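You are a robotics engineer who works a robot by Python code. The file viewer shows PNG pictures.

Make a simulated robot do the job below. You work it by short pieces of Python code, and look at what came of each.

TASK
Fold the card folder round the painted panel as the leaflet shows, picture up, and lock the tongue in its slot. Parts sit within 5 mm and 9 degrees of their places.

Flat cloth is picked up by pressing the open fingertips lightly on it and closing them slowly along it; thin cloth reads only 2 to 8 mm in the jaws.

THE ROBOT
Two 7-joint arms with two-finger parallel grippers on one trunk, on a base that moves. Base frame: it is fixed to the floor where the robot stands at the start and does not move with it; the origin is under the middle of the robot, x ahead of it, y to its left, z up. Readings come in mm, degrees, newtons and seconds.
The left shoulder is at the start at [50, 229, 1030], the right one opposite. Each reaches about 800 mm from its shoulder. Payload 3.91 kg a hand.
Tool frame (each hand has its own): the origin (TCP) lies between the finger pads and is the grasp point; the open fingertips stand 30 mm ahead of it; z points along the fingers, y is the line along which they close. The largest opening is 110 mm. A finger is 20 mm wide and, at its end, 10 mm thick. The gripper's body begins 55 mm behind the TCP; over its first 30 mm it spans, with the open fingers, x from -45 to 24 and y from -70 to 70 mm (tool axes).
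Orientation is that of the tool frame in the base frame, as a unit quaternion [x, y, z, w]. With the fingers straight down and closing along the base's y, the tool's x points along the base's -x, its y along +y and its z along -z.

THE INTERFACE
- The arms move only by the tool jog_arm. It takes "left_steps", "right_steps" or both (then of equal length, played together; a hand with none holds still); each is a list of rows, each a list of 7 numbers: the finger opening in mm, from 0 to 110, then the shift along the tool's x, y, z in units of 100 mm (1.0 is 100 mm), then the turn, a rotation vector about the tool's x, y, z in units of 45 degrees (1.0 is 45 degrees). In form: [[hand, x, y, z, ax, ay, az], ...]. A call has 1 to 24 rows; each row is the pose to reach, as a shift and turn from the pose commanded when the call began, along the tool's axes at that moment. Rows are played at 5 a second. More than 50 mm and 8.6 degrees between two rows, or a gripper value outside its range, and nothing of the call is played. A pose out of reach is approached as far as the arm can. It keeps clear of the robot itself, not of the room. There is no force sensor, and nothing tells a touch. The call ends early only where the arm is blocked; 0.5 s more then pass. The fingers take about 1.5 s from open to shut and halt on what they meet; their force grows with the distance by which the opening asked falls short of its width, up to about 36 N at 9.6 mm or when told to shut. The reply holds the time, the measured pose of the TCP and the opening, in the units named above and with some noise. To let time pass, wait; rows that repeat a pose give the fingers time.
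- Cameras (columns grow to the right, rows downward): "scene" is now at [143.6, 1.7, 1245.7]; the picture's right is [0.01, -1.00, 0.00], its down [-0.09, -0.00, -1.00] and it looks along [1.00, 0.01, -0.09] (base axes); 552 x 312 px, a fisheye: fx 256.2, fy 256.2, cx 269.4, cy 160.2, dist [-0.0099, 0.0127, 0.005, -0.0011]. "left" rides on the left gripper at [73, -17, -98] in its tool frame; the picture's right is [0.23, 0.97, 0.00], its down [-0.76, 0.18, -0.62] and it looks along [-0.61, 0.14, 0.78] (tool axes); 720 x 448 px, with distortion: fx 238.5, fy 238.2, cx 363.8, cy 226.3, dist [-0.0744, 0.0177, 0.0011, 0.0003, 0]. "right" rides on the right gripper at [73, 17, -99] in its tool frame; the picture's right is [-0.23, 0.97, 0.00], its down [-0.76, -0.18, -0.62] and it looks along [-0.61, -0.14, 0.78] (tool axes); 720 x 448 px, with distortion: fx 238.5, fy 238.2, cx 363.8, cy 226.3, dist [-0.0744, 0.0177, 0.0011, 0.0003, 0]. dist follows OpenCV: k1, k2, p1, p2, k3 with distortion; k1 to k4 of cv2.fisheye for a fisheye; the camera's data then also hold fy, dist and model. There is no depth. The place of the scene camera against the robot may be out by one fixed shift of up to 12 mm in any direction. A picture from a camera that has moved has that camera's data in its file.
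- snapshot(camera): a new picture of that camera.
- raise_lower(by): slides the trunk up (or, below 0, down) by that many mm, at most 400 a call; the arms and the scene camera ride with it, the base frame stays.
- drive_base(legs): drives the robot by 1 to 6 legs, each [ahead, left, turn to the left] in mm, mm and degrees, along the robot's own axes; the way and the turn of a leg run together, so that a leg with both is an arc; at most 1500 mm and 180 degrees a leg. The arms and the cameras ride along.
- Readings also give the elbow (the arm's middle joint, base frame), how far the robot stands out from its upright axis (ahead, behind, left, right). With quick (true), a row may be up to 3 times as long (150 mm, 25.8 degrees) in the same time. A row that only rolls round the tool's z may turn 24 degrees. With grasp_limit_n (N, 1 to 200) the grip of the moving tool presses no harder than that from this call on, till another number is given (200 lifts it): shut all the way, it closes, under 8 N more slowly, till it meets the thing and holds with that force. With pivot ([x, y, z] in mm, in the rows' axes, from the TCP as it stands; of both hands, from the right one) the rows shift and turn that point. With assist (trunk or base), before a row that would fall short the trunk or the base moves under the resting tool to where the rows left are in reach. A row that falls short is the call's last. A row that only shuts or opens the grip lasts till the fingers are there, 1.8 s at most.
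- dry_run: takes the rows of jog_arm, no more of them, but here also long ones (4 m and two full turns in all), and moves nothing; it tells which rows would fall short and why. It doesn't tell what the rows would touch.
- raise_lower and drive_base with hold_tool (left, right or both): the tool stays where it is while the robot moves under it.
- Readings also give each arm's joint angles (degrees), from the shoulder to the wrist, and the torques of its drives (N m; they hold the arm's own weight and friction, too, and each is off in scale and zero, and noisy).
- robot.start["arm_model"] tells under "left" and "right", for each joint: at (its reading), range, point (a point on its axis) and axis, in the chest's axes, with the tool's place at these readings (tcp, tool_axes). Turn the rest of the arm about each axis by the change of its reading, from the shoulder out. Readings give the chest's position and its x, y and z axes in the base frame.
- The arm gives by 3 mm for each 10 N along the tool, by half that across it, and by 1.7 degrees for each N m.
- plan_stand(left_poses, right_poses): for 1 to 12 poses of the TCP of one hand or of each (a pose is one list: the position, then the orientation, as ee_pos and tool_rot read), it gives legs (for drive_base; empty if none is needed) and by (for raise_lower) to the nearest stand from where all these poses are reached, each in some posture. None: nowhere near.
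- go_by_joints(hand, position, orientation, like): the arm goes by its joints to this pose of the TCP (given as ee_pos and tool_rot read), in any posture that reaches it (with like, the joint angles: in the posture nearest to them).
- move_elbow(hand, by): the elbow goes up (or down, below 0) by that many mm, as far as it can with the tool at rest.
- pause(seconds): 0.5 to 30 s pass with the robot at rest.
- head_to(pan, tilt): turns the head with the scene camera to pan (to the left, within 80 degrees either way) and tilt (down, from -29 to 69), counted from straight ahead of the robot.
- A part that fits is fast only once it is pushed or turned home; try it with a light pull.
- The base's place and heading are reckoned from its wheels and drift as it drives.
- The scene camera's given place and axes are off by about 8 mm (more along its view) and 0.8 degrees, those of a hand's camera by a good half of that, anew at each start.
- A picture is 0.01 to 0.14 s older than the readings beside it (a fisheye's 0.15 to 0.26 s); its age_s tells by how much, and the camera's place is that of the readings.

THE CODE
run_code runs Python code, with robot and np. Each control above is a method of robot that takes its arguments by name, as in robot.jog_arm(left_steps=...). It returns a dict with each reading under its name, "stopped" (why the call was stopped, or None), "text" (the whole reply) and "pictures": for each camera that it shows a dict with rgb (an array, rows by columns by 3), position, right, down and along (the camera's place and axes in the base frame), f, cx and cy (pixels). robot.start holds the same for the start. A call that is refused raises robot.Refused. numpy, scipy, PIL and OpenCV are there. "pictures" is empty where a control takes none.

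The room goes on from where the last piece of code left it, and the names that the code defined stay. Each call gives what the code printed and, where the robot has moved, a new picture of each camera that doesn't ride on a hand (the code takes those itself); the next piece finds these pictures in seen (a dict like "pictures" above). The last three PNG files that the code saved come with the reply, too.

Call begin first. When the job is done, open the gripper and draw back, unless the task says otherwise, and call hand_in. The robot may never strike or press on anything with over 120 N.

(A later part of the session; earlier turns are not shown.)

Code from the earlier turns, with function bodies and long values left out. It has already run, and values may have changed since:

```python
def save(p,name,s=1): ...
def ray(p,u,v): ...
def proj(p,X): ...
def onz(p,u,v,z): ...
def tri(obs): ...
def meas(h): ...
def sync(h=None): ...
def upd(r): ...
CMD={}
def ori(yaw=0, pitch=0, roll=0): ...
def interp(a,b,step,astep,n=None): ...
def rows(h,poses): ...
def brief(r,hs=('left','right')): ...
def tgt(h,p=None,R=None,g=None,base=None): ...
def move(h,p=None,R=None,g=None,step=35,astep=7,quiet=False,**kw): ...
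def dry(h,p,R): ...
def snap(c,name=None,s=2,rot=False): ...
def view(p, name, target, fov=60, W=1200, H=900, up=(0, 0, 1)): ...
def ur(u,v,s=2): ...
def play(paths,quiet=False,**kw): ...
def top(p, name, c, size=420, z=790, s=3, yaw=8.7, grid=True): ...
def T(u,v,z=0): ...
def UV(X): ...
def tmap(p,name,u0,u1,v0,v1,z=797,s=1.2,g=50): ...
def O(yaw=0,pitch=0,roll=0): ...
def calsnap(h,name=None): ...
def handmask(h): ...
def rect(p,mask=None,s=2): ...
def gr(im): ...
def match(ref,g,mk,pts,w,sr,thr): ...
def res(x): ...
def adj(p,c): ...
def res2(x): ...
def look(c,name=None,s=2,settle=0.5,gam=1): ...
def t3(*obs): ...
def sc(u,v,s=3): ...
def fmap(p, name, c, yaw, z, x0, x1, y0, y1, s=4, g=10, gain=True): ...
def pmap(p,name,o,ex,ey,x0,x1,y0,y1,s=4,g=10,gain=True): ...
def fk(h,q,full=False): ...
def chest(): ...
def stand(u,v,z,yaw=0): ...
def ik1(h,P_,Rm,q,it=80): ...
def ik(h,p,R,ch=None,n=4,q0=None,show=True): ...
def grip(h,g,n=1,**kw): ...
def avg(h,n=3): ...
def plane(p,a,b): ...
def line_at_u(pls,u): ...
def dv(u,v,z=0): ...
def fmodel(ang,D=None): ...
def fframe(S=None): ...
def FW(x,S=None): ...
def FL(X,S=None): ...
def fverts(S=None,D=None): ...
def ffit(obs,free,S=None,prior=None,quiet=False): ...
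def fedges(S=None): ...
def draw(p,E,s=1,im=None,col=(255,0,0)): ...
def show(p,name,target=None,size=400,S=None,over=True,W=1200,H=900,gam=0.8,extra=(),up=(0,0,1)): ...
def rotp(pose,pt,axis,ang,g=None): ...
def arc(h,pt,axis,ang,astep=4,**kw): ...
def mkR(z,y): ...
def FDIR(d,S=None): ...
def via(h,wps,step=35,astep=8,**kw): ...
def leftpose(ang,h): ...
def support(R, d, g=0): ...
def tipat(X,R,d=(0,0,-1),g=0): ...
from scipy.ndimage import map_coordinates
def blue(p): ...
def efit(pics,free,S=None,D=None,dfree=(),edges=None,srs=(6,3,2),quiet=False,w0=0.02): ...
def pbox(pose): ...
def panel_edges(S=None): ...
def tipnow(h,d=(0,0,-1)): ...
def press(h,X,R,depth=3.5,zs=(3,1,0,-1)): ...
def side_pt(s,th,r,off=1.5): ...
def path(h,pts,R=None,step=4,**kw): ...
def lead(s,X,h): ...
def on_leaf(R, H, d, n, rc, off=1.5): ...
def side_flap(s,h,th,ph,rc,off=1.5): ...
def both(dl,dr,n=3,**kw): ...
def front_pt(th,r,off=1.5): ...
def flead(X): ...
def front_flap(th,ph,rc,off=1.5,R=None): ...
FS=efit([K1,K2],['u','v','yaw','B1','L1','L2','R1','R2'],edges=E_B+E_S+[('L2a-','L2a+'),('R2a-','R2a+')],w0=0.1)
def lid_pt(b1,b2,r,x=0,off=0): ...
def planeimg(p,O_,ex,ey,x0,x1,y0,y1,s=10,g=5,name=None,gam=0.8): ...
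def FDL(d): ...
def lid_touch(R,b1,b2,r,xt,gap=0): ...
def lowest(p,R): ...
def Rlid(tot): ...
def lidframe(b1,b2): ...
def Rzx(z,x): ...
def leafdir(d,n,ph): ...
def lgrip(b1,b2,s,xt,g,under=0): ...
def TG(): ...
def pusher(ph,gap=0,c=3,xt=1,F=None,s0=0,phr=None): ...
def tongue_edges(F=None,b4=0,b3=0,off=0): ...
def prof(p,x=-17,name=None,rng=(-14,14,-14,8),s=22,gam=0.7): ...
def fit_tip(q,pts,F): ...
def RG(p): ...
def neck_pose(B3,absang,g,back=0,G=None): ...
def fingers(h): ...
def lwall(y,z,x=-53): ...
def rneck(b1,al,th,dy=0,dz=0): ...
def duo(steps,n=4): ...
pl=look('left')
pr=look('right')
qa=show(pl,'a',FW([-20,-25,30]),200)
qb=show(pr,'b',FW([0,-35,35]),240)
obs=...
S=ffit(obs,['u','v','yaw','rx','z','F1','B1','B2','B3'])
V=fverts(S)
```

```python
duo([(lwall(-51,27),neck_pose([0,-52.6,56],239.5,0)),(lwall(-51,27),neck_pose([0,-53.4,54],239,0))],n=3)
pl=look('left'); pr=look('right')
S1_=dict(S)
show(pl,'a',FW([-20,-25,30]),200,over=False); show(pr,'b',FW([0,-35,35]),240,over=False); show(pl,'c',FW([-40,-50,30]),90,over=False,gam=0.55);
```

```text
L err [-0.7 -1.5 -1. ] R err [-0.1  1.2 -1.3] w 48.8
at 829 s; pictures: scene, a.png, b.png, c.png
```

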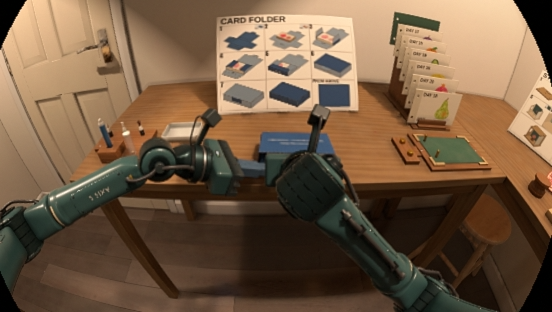

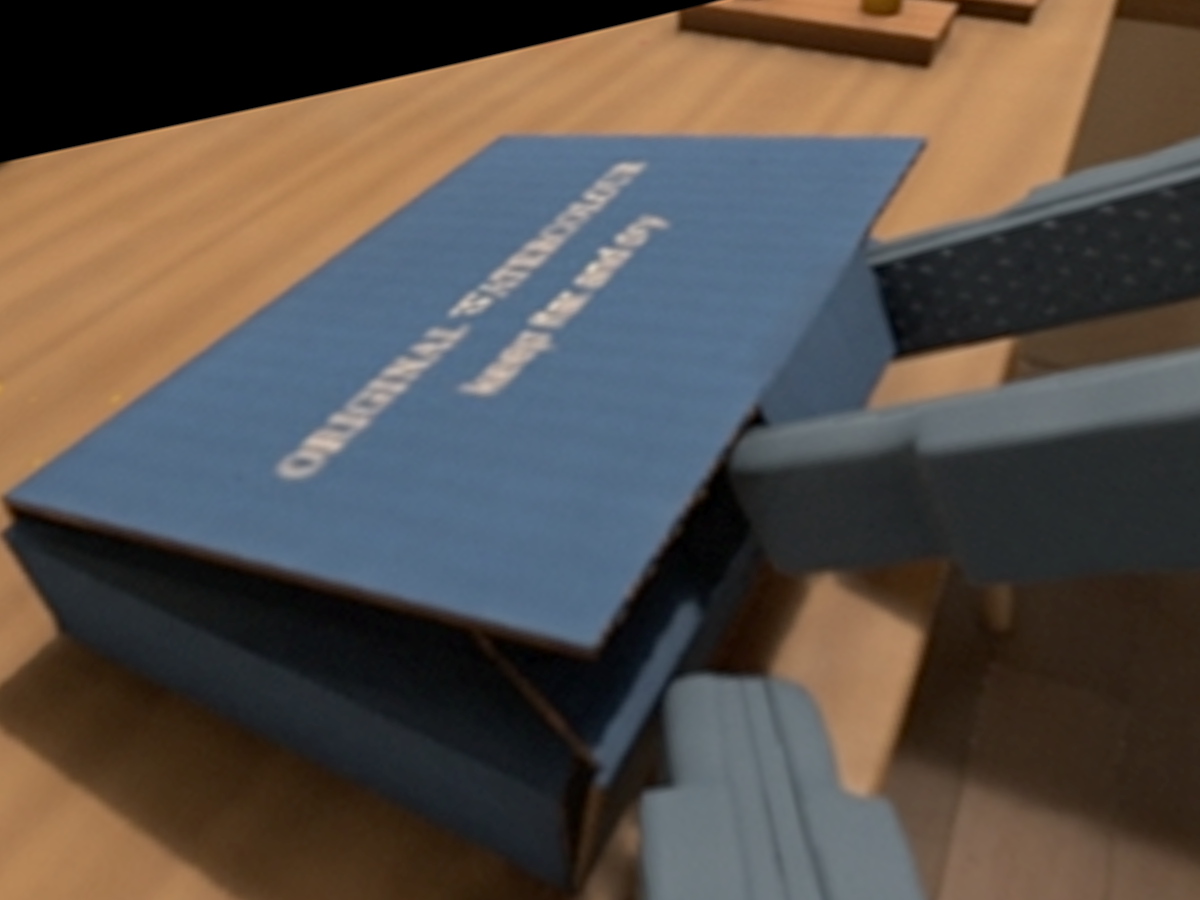

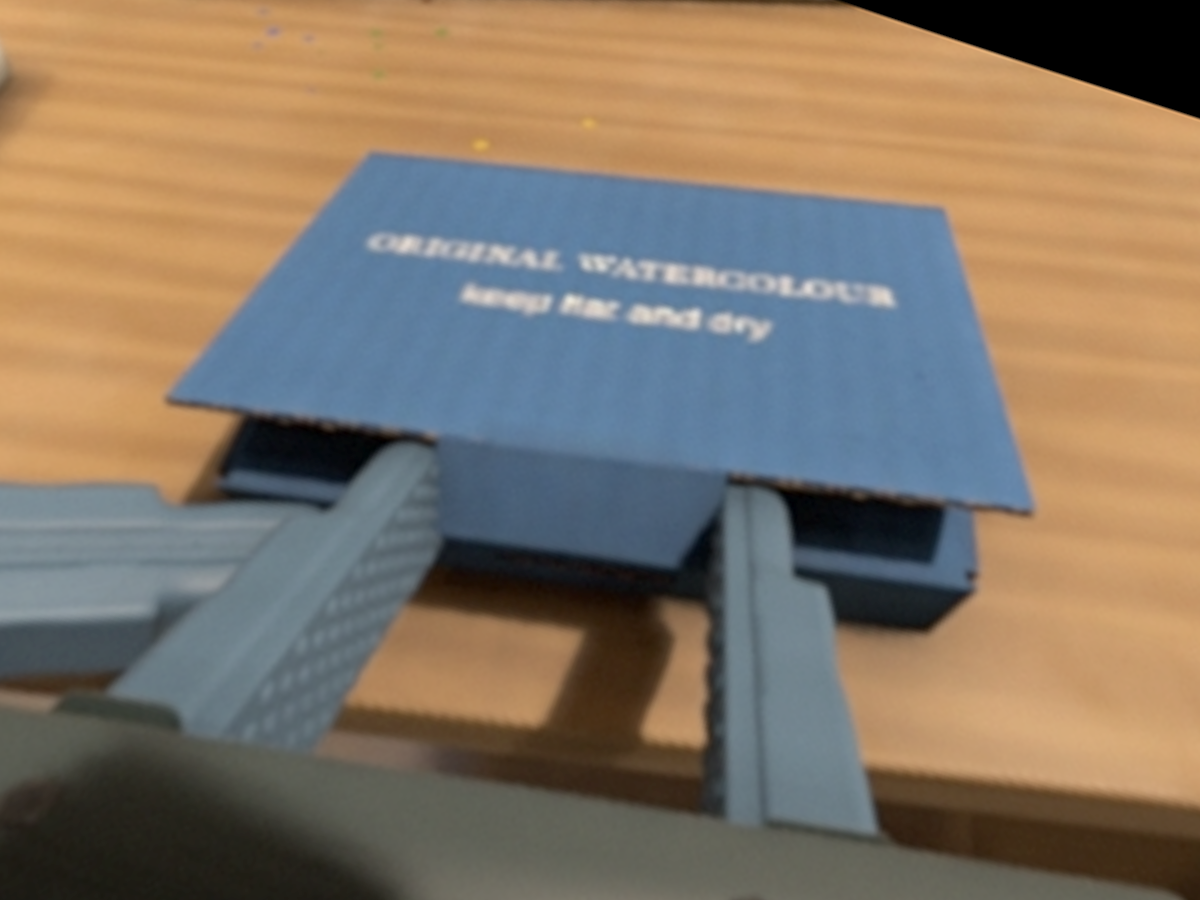

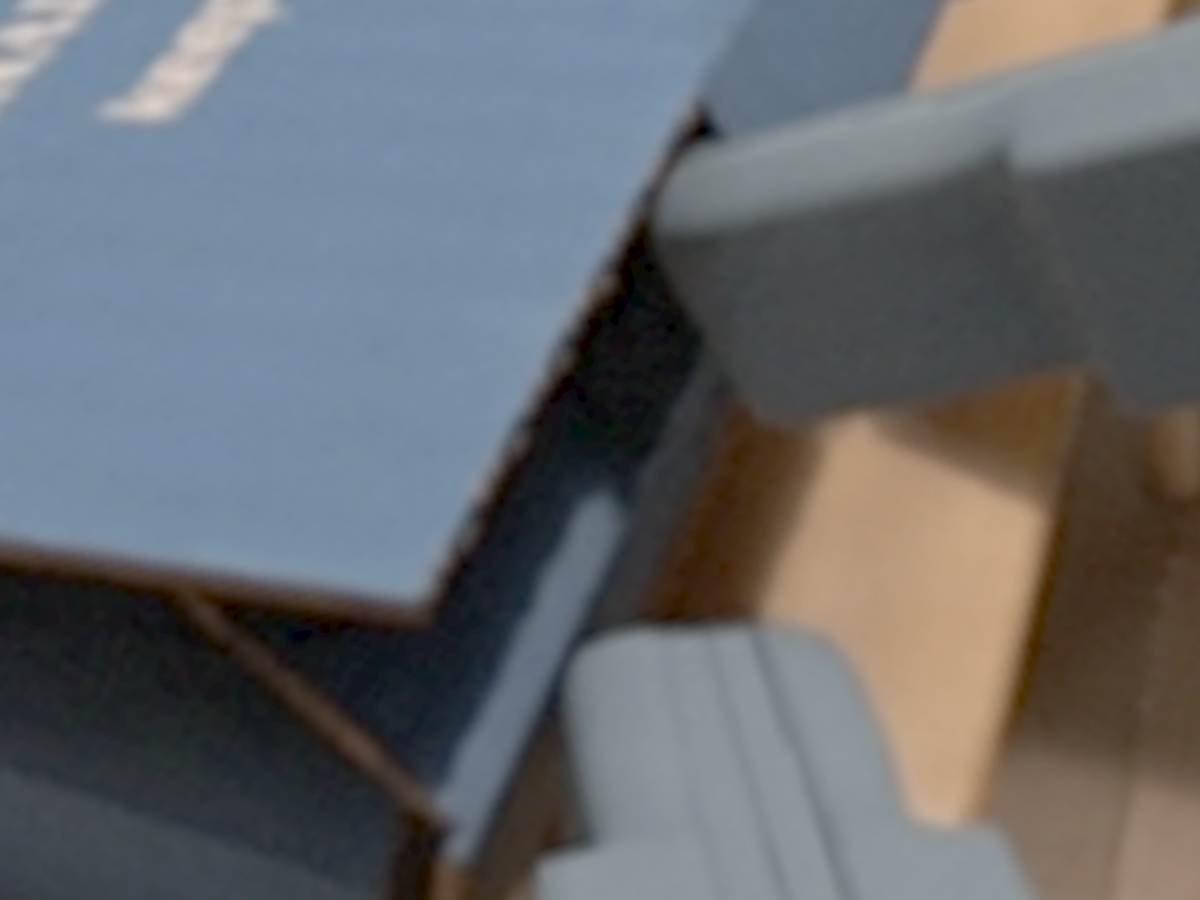

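```python
duo([(lwall(-51,26.5),neck_pose([0,-53.7,50],239.5,0)),(lwall(-51,26),neck_pose([0,-53.9,46],241,0)),(lwall(-51,25),neck_pose([0,-54,42],244,0))],n=4)
pl=look('left'); pr=look('right')
FS.update(B1=92,B2=82.5,B3=69.5,F1=88,F2=88,L1=86,R1=86,L2=88,R2=88)
qa=show(pl,'a',FW([-20,-25,30]),200); qb=show(pr,'b',FW([0,-35,30]),240); show(pl,'c',FW([-40,-50,30]),90,over=False,gam=0.55);
```

```text
L err [ 0.2  0.2 -0.2] R err [ 0.3  0.9 -0.3] w 48.8
at 833 s; pictures: scene, a.png, b.png, c.png
```

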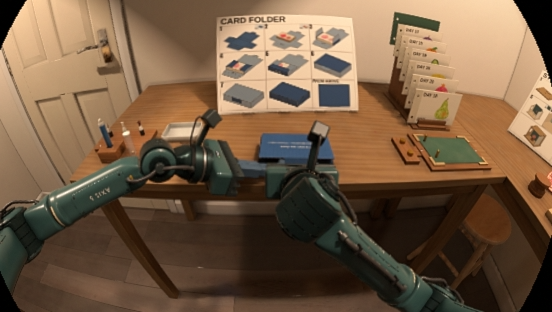

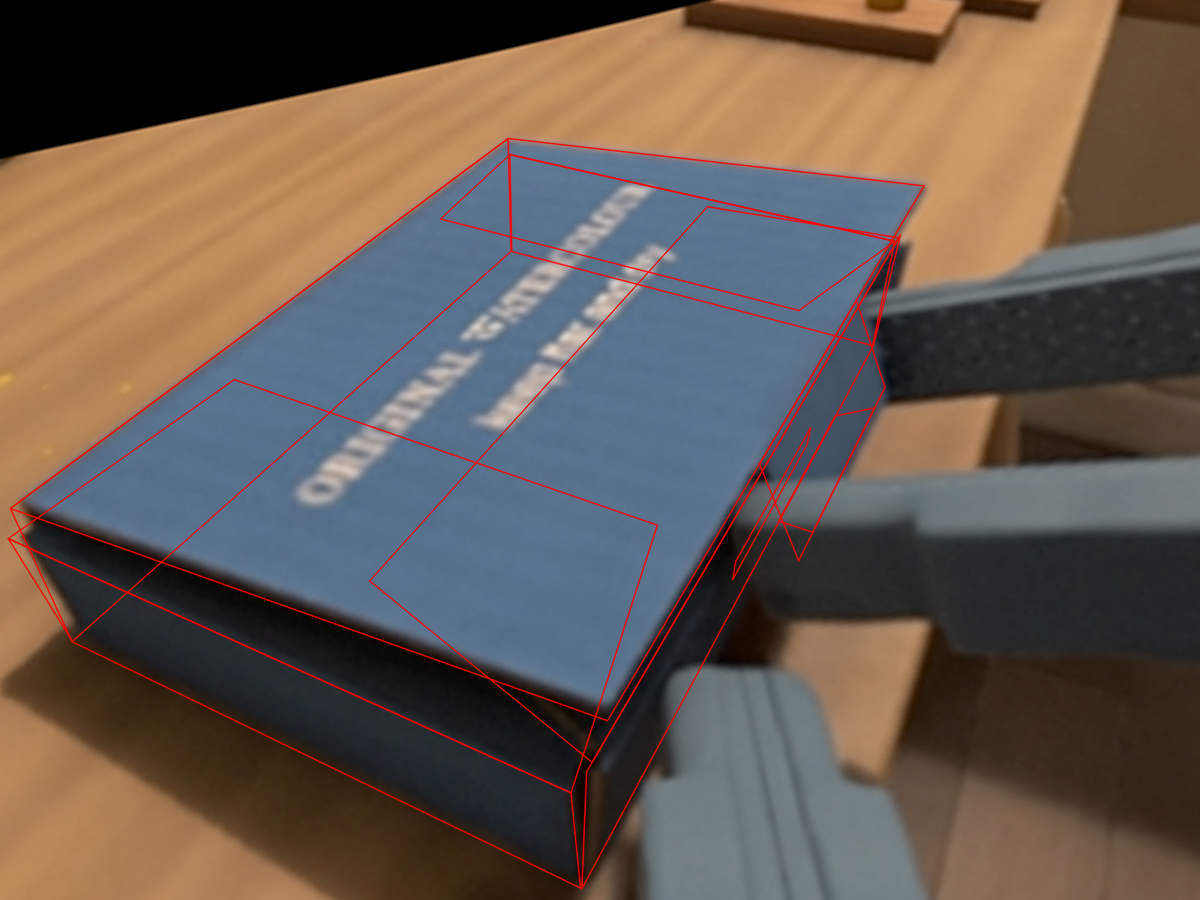

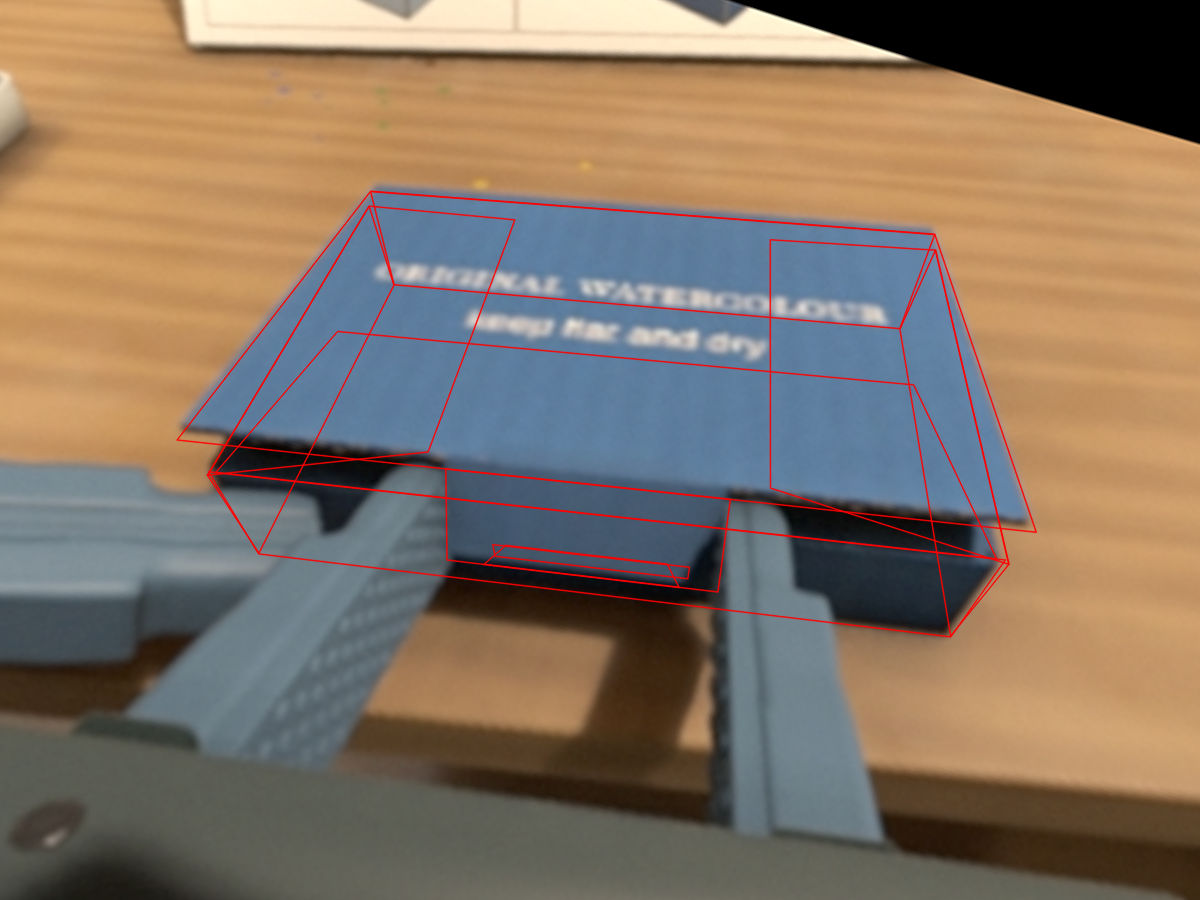

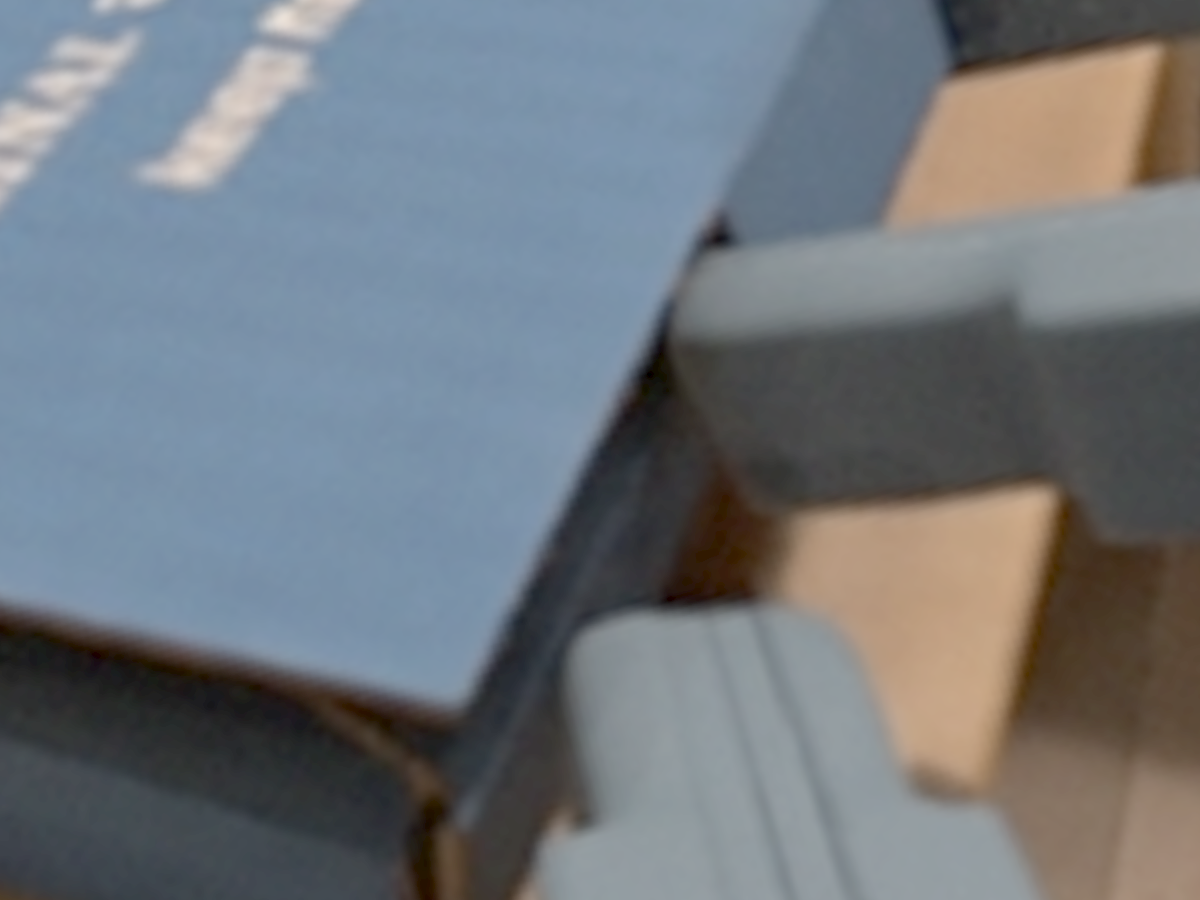

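```python
for y,z,a in ((-54.4,38,248),(-54.7,35,252),(-54.8,33.2,256),(-54.8,32.6,260)):
    r=duo([(lwall(-51,24),neck_pose([0,y,z],a,0))],n=3); print(z,a,r['right_joint torques'])
pl=look('left'); pr=look('right')
FS.update(B1=93,B2=87,B3=80,F1=90,F2=89,L1=88,R1=88,L2=92,R2=92)
qa=show(pl,'a',FW([-20,-25,25]),200); qb=show(pr,'b',FW([0,-35,25]),200); show(pl,'c',FW([-40,-50,25]),90,over=False,gam=0.55);
```

```text
L err [-1.4 -1.1 -2.1] R err [-1.2  0.4 -0. ] w 48.8
38 248 [8.0, -2.63, 3.12, 4.5, -0.37, 0.59, -0.08]
L err [-1.5 -1.2 -2. ] R err [-0.5  0.5  1.7] w 48.8
35 252 [6.83, -0.88, 2.77, 3.62, -0.23, 0.32, 0.02]
L err [-1.2 -1.  -1.9] R err [-0.3  0.   0.4] w 48.8
33.2 256 [6.89, -0.97, 2.65, 4.17, -0.44, 0.44, 0.01]
L err [-1.2 -1.1 -2. ] R err [ 0.2  0.2 -1.8] w 48.8
32.6 260 [6.91, -0.73, 3.18, 4.23, -0.67, 0.45, -0.01]
at 837 s; pictures: scene, a.png, b.png, c.png
```

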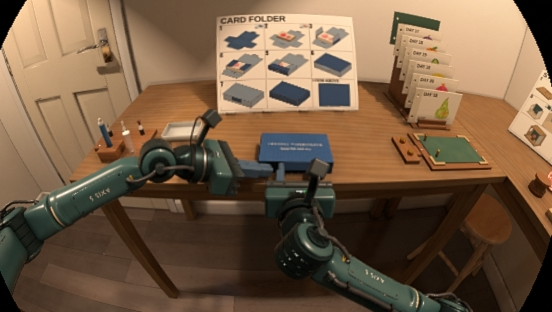

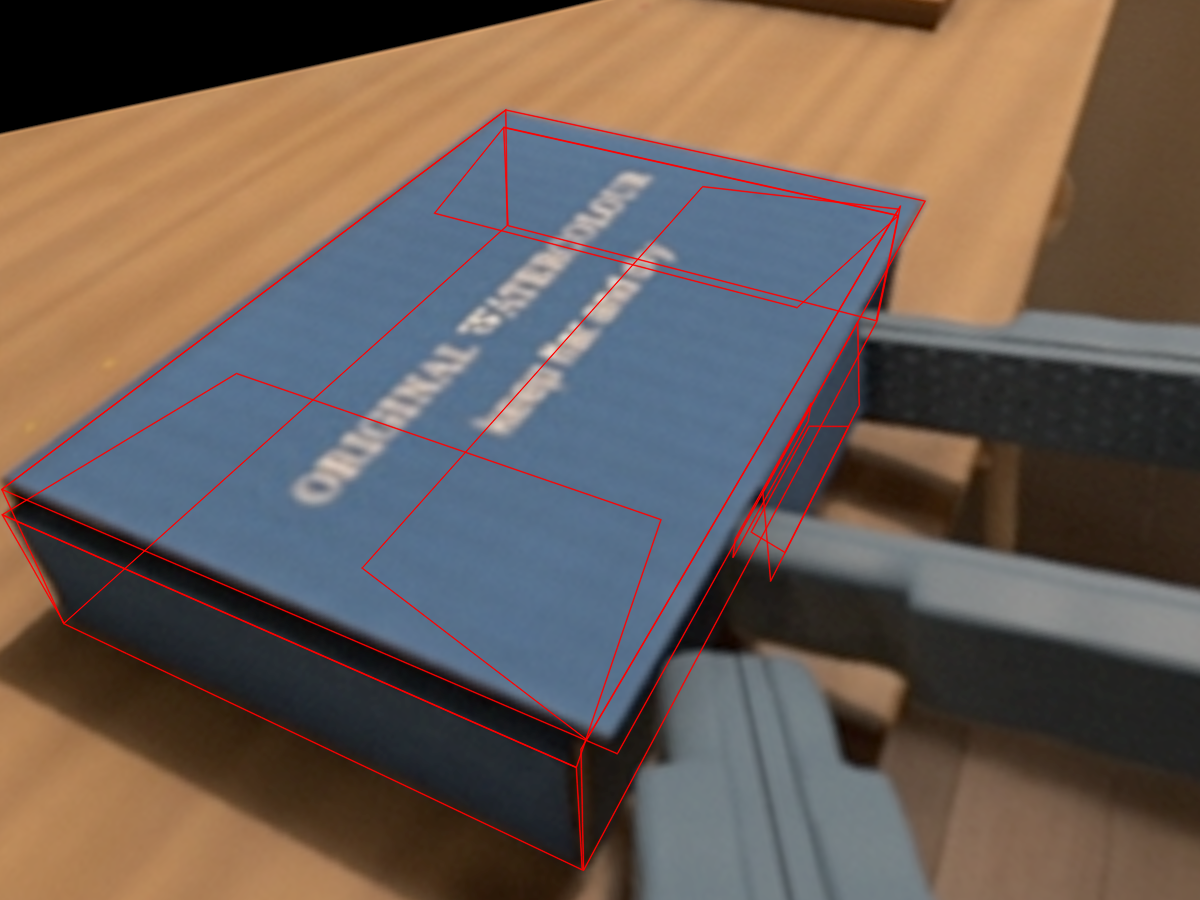

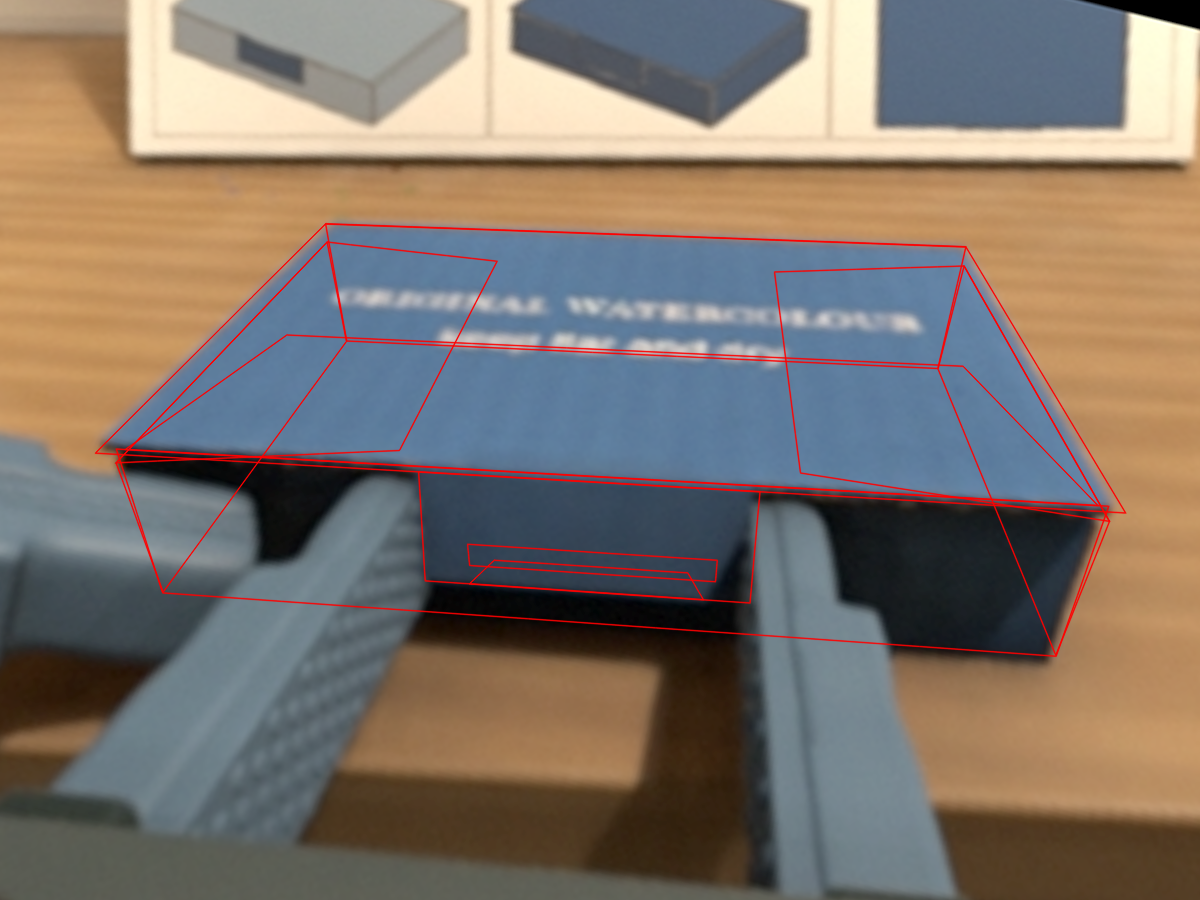

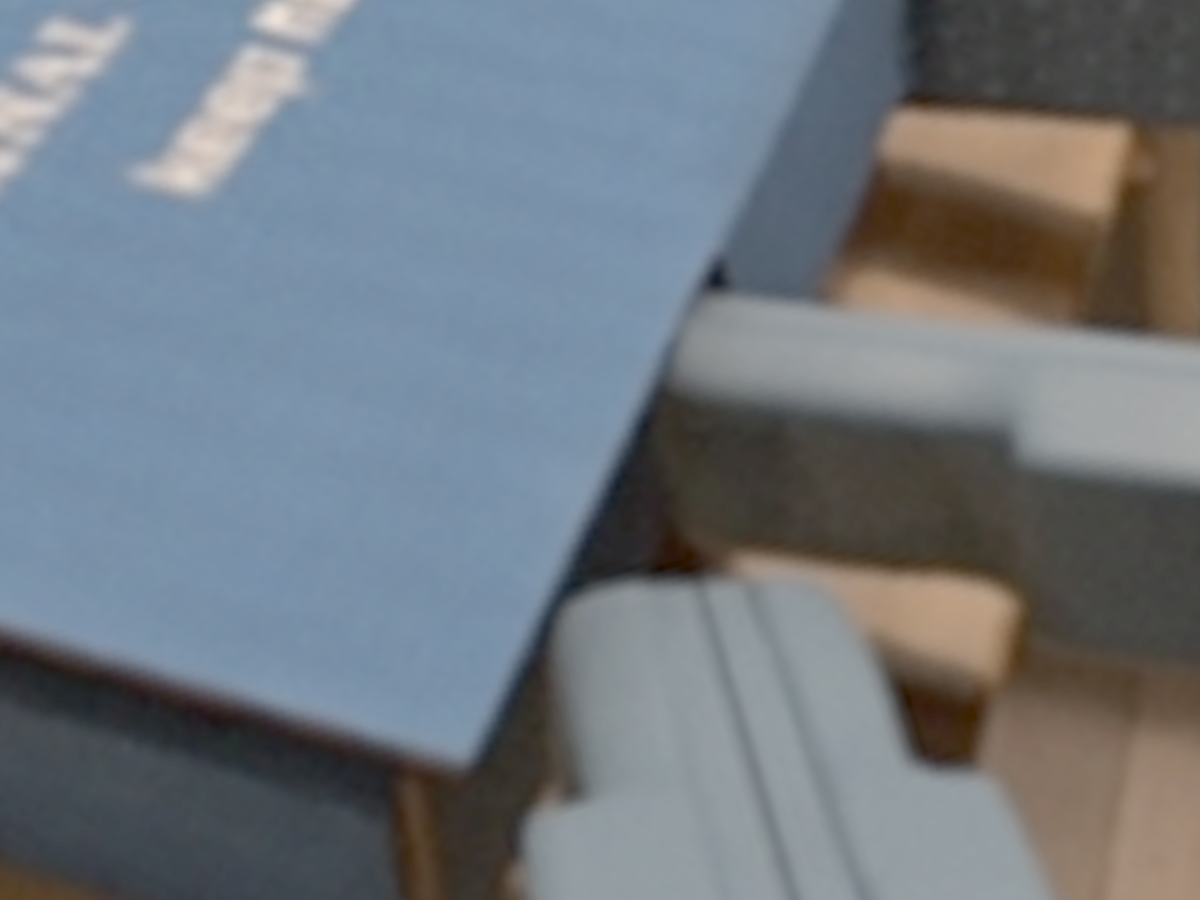

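```python
for y,z,a in ((-54.8,32.8,263),(-54.8,32.8,266),(-54.8,32.8,269)):
    r=duo([(lwall(-51.5,24),neck_pose([0,y,z],a,0))],n=3); print(z,a,r['right_joint torques'],np.round((meas('right')[1]*CMD['right'][1].inv()).as_rotvec(degrees=True),1))
via('left',[lwall(-56,24,-55),lwall(-66,26,-68),lwall(-72,30,-90)],step=5)
pl=look('left'); pr=look('right')
FS.update(B3=89)
qa=show(pl,'a',FW([-20,-25,25]),200); qb=show(pr,'b',FW([0,-35,25]),200); show(pl,'c',FW([-30,-50,20]),90,over=False,gam=0.5);
```

```text
L err [-1.3 -0.6 -1.9] R err [-0.5 -0.7  0.2] w 48.8
32.8 263 [7.04, -0.6, 3.39, 4.58, -0.7, 0.46, -0.01] [-0.2  0.1 -0. ]
L err [-1.3 -0.6 -1.9] R err [-0.1  0.7  0.6] w 48.8
32.8 266 [7.0, -0.72, 3.48, 4.04, -0.76, 0.4, -0.01] [-0.2 -0.  -0.2]
L err [-1.2 -0.6 -1.9] R err [ 0.6  1.3 -0.6] w 48.8
32.8 269 [7.4, -0.6, 3.57, 4.32, -0.8, 0.45, 0.02] [-0.2  0.3 -0.5]
left pos [584.7 174.2 833.7] err [-0.3  1.2 -1.2] rot err [ 0.3 -0.1  0.2] w 0.2 q [56.3, 50.0, -66.4, 111.9, -92.9, 31.3, -19.9]
at 843 s; pictures: scene, a.png, b.png, c.png
```

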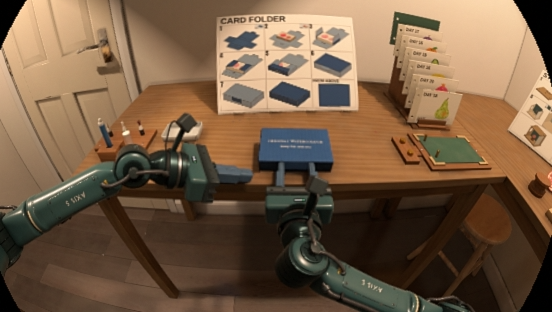

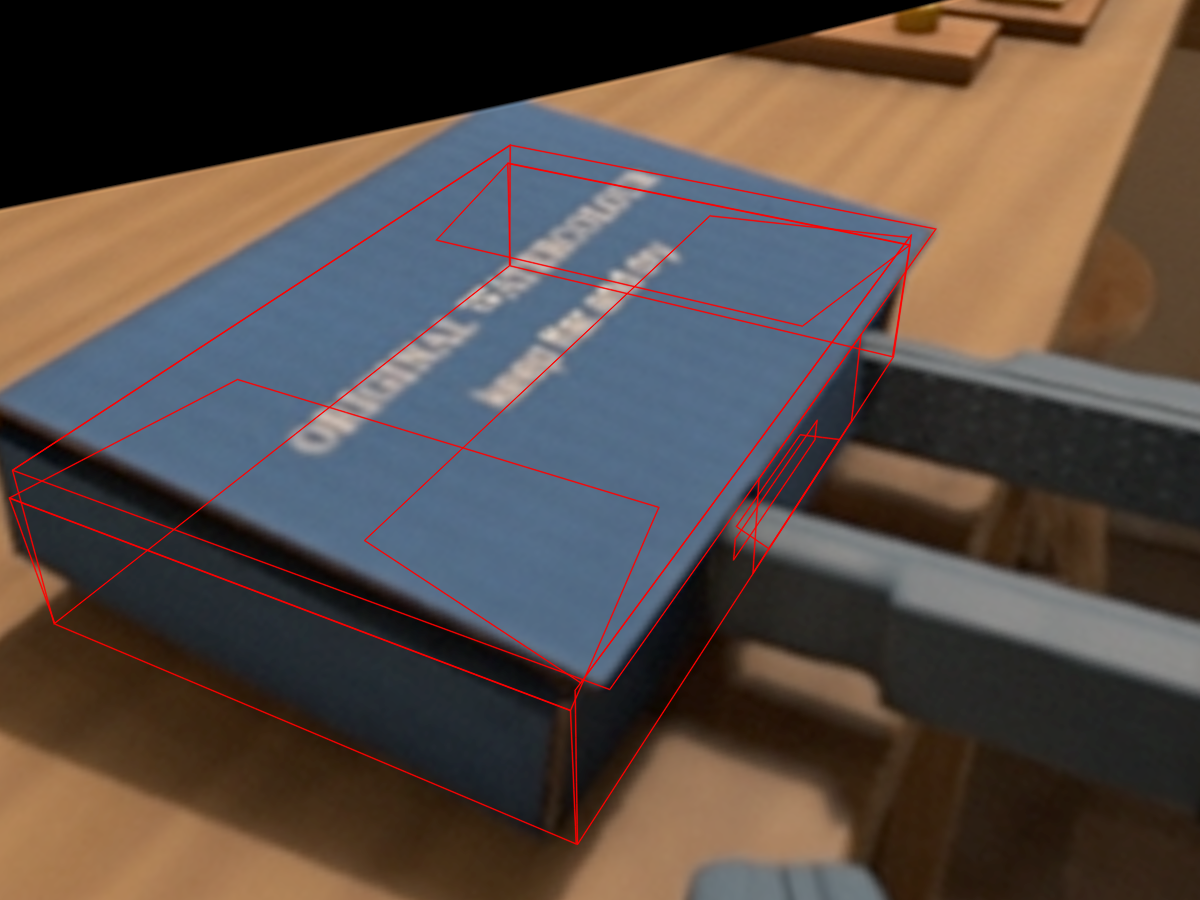

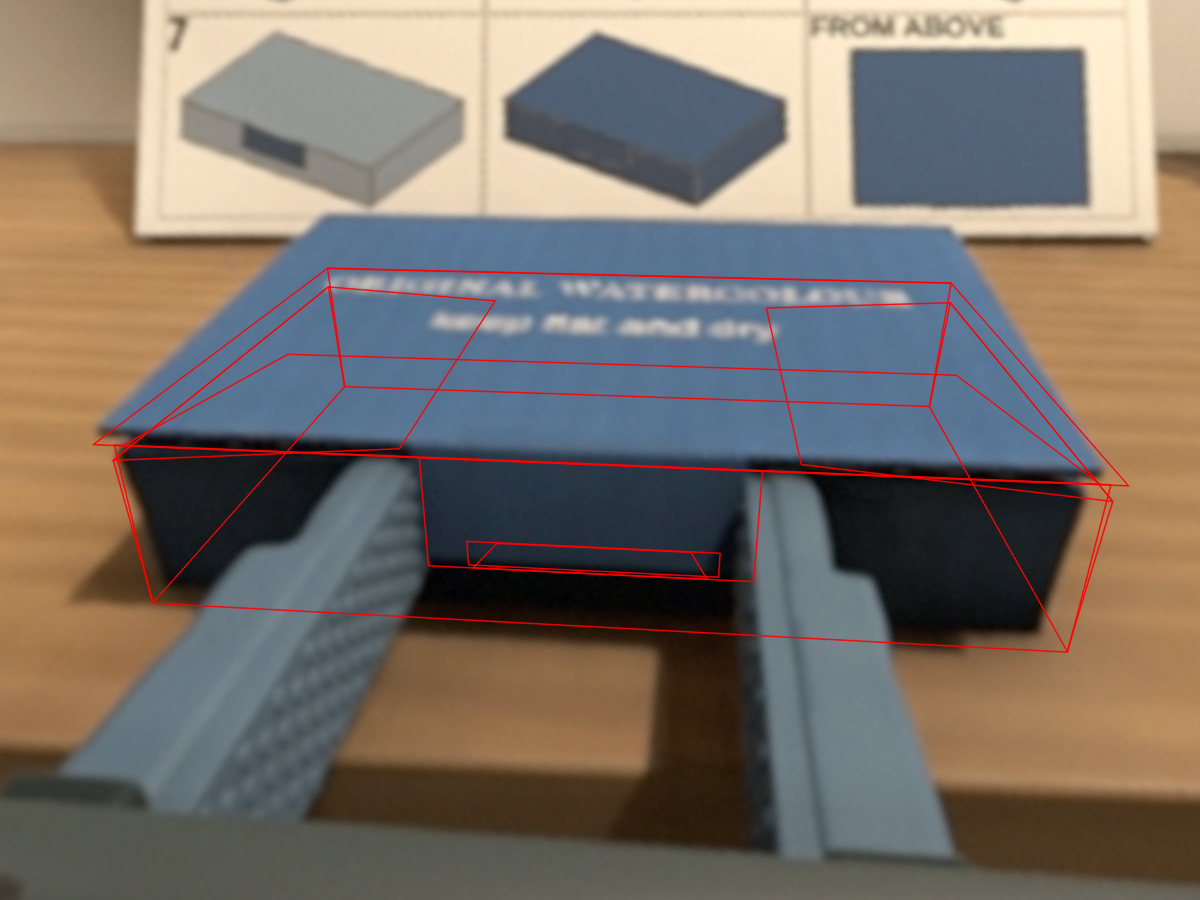

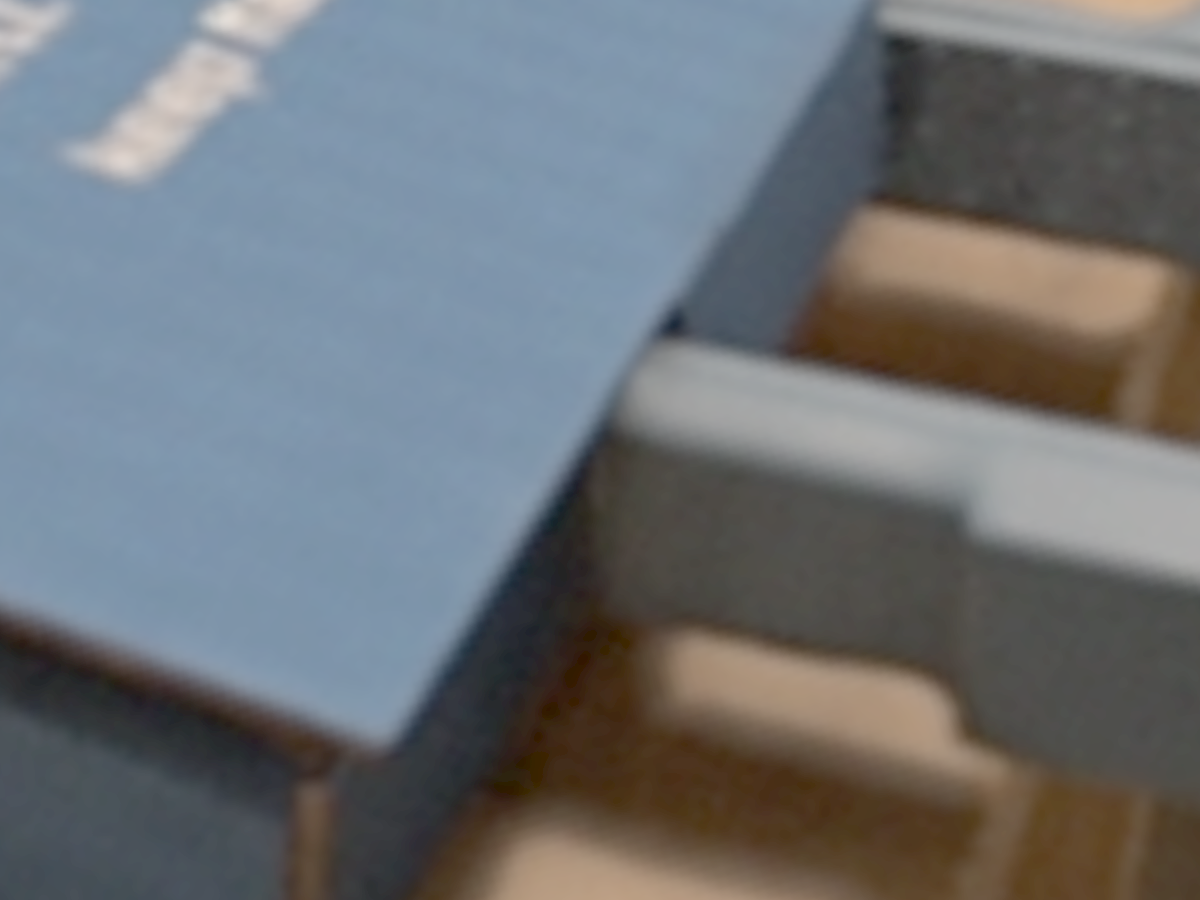

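```python
def rear(p):
    # height of the lid's rear edge above its closed height, from the right camera
    B=blue(p); out=[]
    for x in (-50,-25,0,25,50):
        zs=np.arange(22,60,0.2); q=proj(p,FW(np.c_[zs*0+x,zs*0+48.5,zs])); pr_=map_coordinates(B,[q[:,1],q[:,0]],order=1)
        g=pr_[:-6]-pr_[6:]; out.append(zs[g.argmax()+3])
    return round(float(np.median(out))-32.2,1)
print('tilted',rear(pr))
play({'right':[list(neck_pose([0,-54.8,32.8],a,0)) for a in (268,267,266,265,264,263,262,261,260,259,258)]})
pr=look('right'); print('down',rear(pr))
via('left',[lwall(-66,26,-68),lwall(-56,24,-54),lwall(-51,24)],step=4)
pr=look('right'); print('held',rear(pr))
for z in (33.6,34.4):
    move('right',*neck_pose([0,-54.8,z],258,0),step=0.5,quiet=True)
for a in (260,262,264):
    move('right',*neck_pose([0,-54.8,34.4],a,0),step=0.5,astep=1,quiet=True); pr=look('right'); p_,R_=meas('right'); print(a,rear(pr),FL(p_+R_.apply([13.5,0,25.5])))
pl=look('left')
qa=show(pl,'a',FW([-20,-25,25]),200); qb=show(pr,'b',FW([0,-35,25]),200); show(pl,'c',FW([-40,-50,25]),90,over=False,gam=0.5);
```

```text
tilted 13.0
right pos [609.1  62.4 826.6] err [0.1 0.9 0.2] rot err [-0.2  0.  -0.4] w 48.8 q [25.1, 15.9, -54.8, 119.8, -36.0, -78.7, -122.3]
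down -0.2
left pos [609.7 140.2 828.1] err [-0.4  1.5 -0.8] rot err [0.3 0.  0.1] w 0.2 q [57.9, 41.9, -67.9, 106.1, -98.2, 32.0, -16.1]
held -0.4
260 0.6 [ -1.3 -54.8  34.4]
262 3.2 [ -0.7 -56.   34.8]
264 5.2 [ -2.1 -54.2  35.3]
at 856 s; pictures: scene, a.png, b.png, c.png
```

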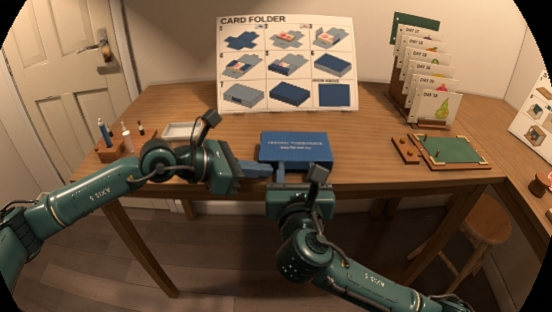

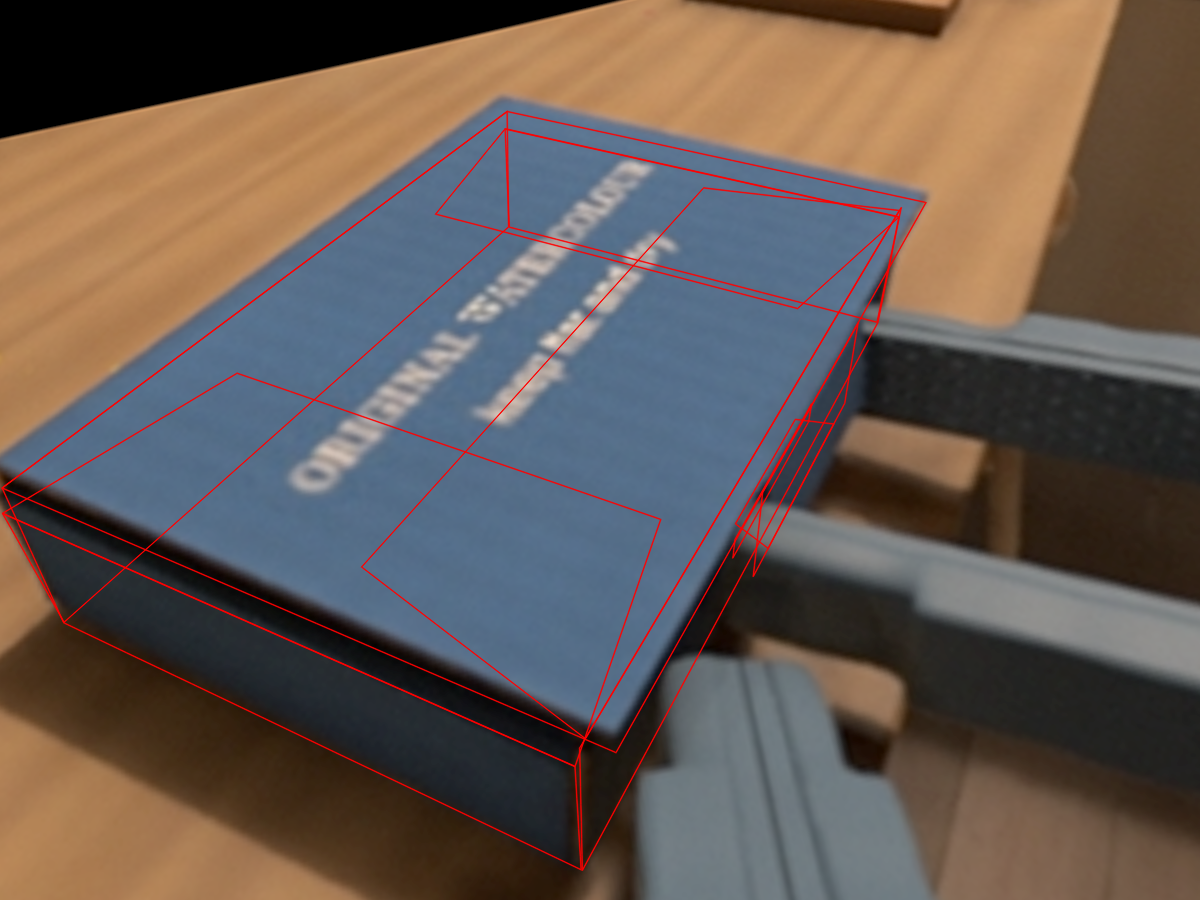

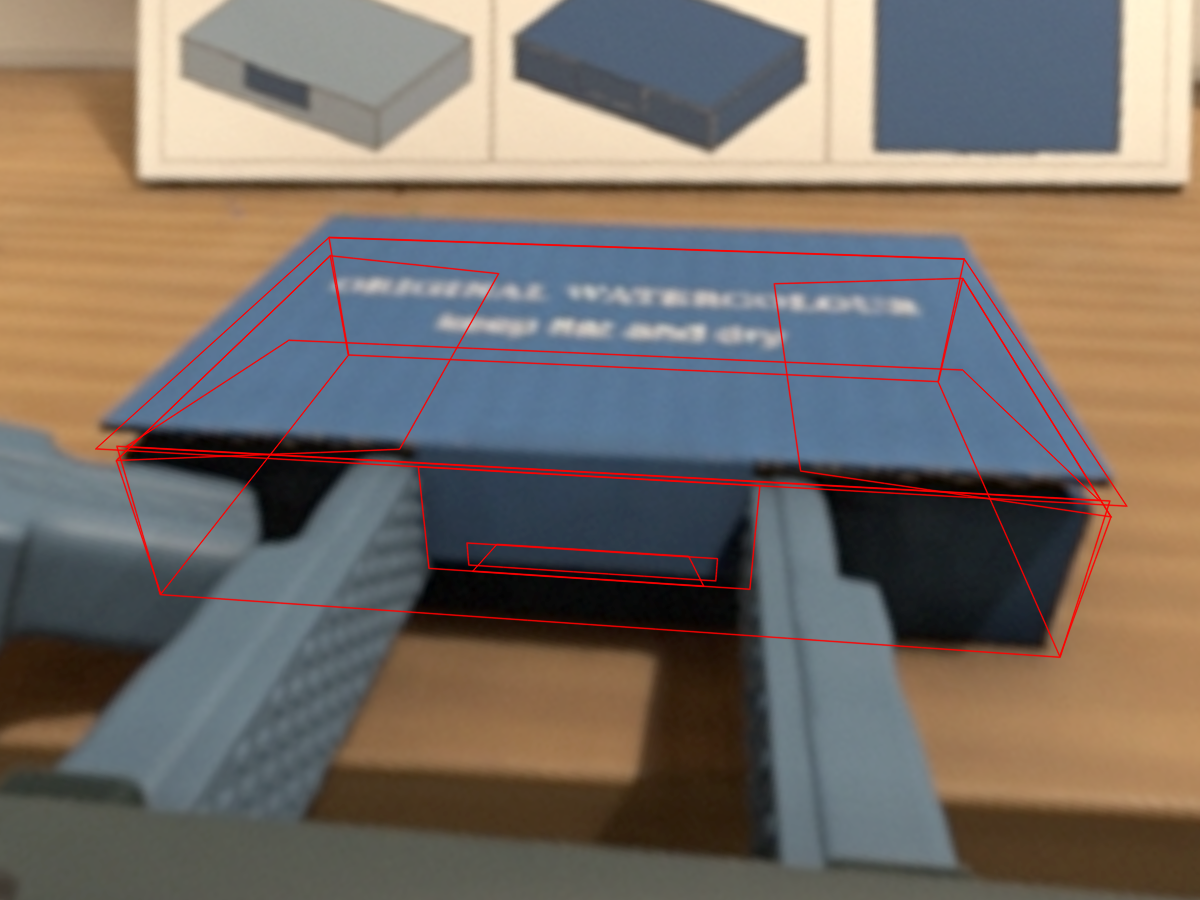

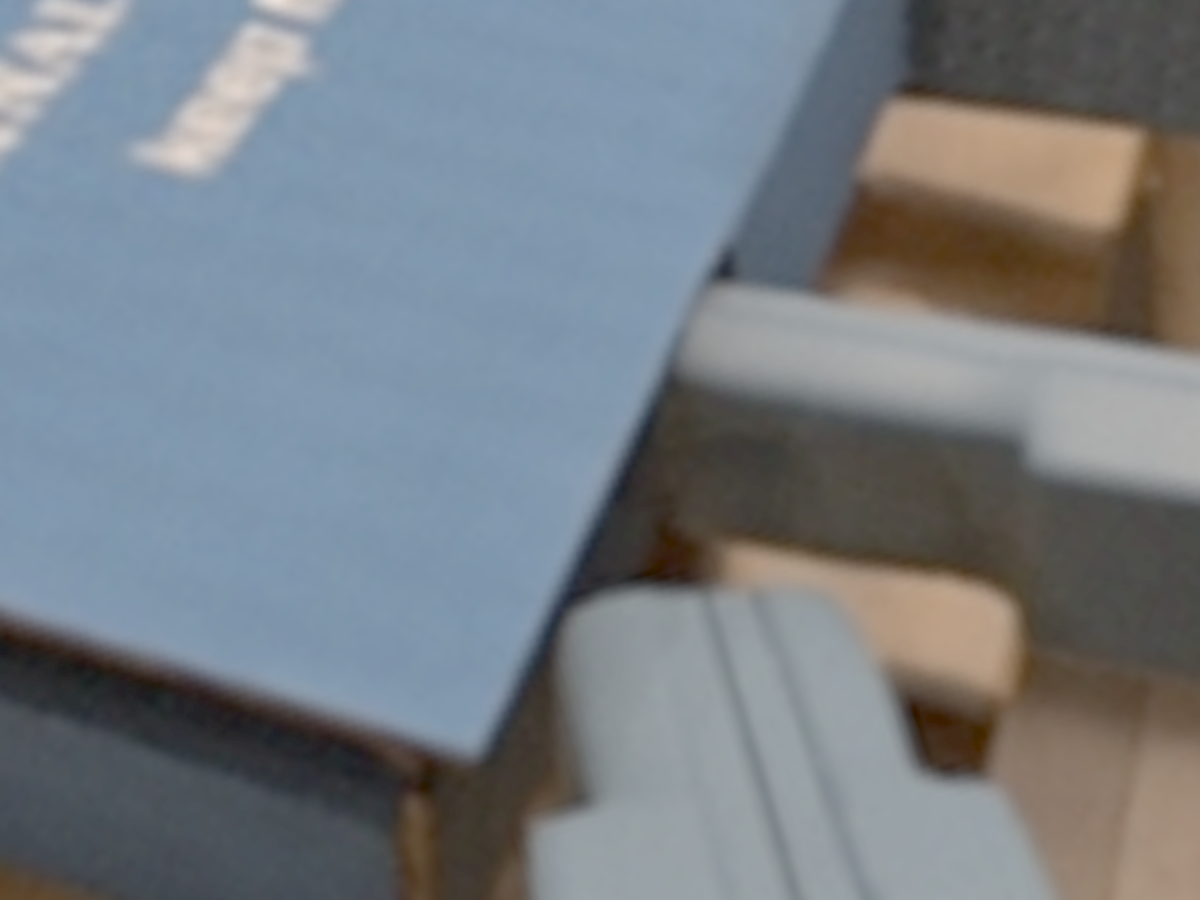

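```python
play({'right':[list(neck_pose([0,-54.8,34.4],a,0)) for a in (263,262,261,260,259,258,257,256)]},quiet=True)
for z in (33,32,31,30.4):
    r=move('right',*neck_pose([0,-54.8,z],256,0),step=0.5,quiet=True); p_,R_=meas('right'); print(z,FL(p_+R_.apply([13.5,0,25.5])),r['right_joint torques'])
pl0=look('left'); pr0=look('right'); print(rear(pr0))
for a in (258,260,262,264):
    r=move('right',*neck_pose([0,-54.8,30.6],a,0),step=0.5,astep=1,quiet=True); pr=look('right'); p_,R_=meas('right'); print(a,rear(pr),FL(p_+R_.apply([13.5,0,25.5])),r['right_joint torques'])
pl=look('left')
qa=show(pl,'a',FW([-20,-25,25]),200); qb=show(pr,'b',FW([0,-35,25]),200); show(pl,'c',FW([-40,-50,25]),90,over=False,gam=0.5);
```

```text
33 [ -1.1 -54.3  34.8] [6.81, -0.79, 3.07, 3.92, -0.47, 0.45, -0.02]
32 [ -0.6 -54.3  32.7] [7.47, -0.94, 3.24, 4.75, -0.6, 0.44, -0.1]
31 [ -0.6 -54.2  32.6] [6.74, -0.45, 3.05, 4.12, -0.59, 0.47, -0.05]
30.4 [ -1.5 -54.6  31. ] [7.43, -0.97, 3.61, 4.33, -0.61, 0.38, -0.09]
0.8
258 -0.2 [ -1.1 -53.9  30. ] [7.32, -0.97, 3.27, 4.53, -0.76, 0.49, 0.0]
260 -0.4 [ -1.8 -55.3  30.9] [7.42, -1.09, 3.22, 4.69, -0.69, 0.57, 0.02]
262 -2.2 [ -1.9 -55.2  30.2] [7.76, -1.43, 3.62, 5.02, -0.87, 0.62, 0.0]
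264 -0.2 [ -0.9 -56.1  30.6] [7.67, -1.28, 3.86, 4.38, -0.69, 0.48, -0.03]
at 867 s; pictures: scene, a.png, b.png, c.png
```

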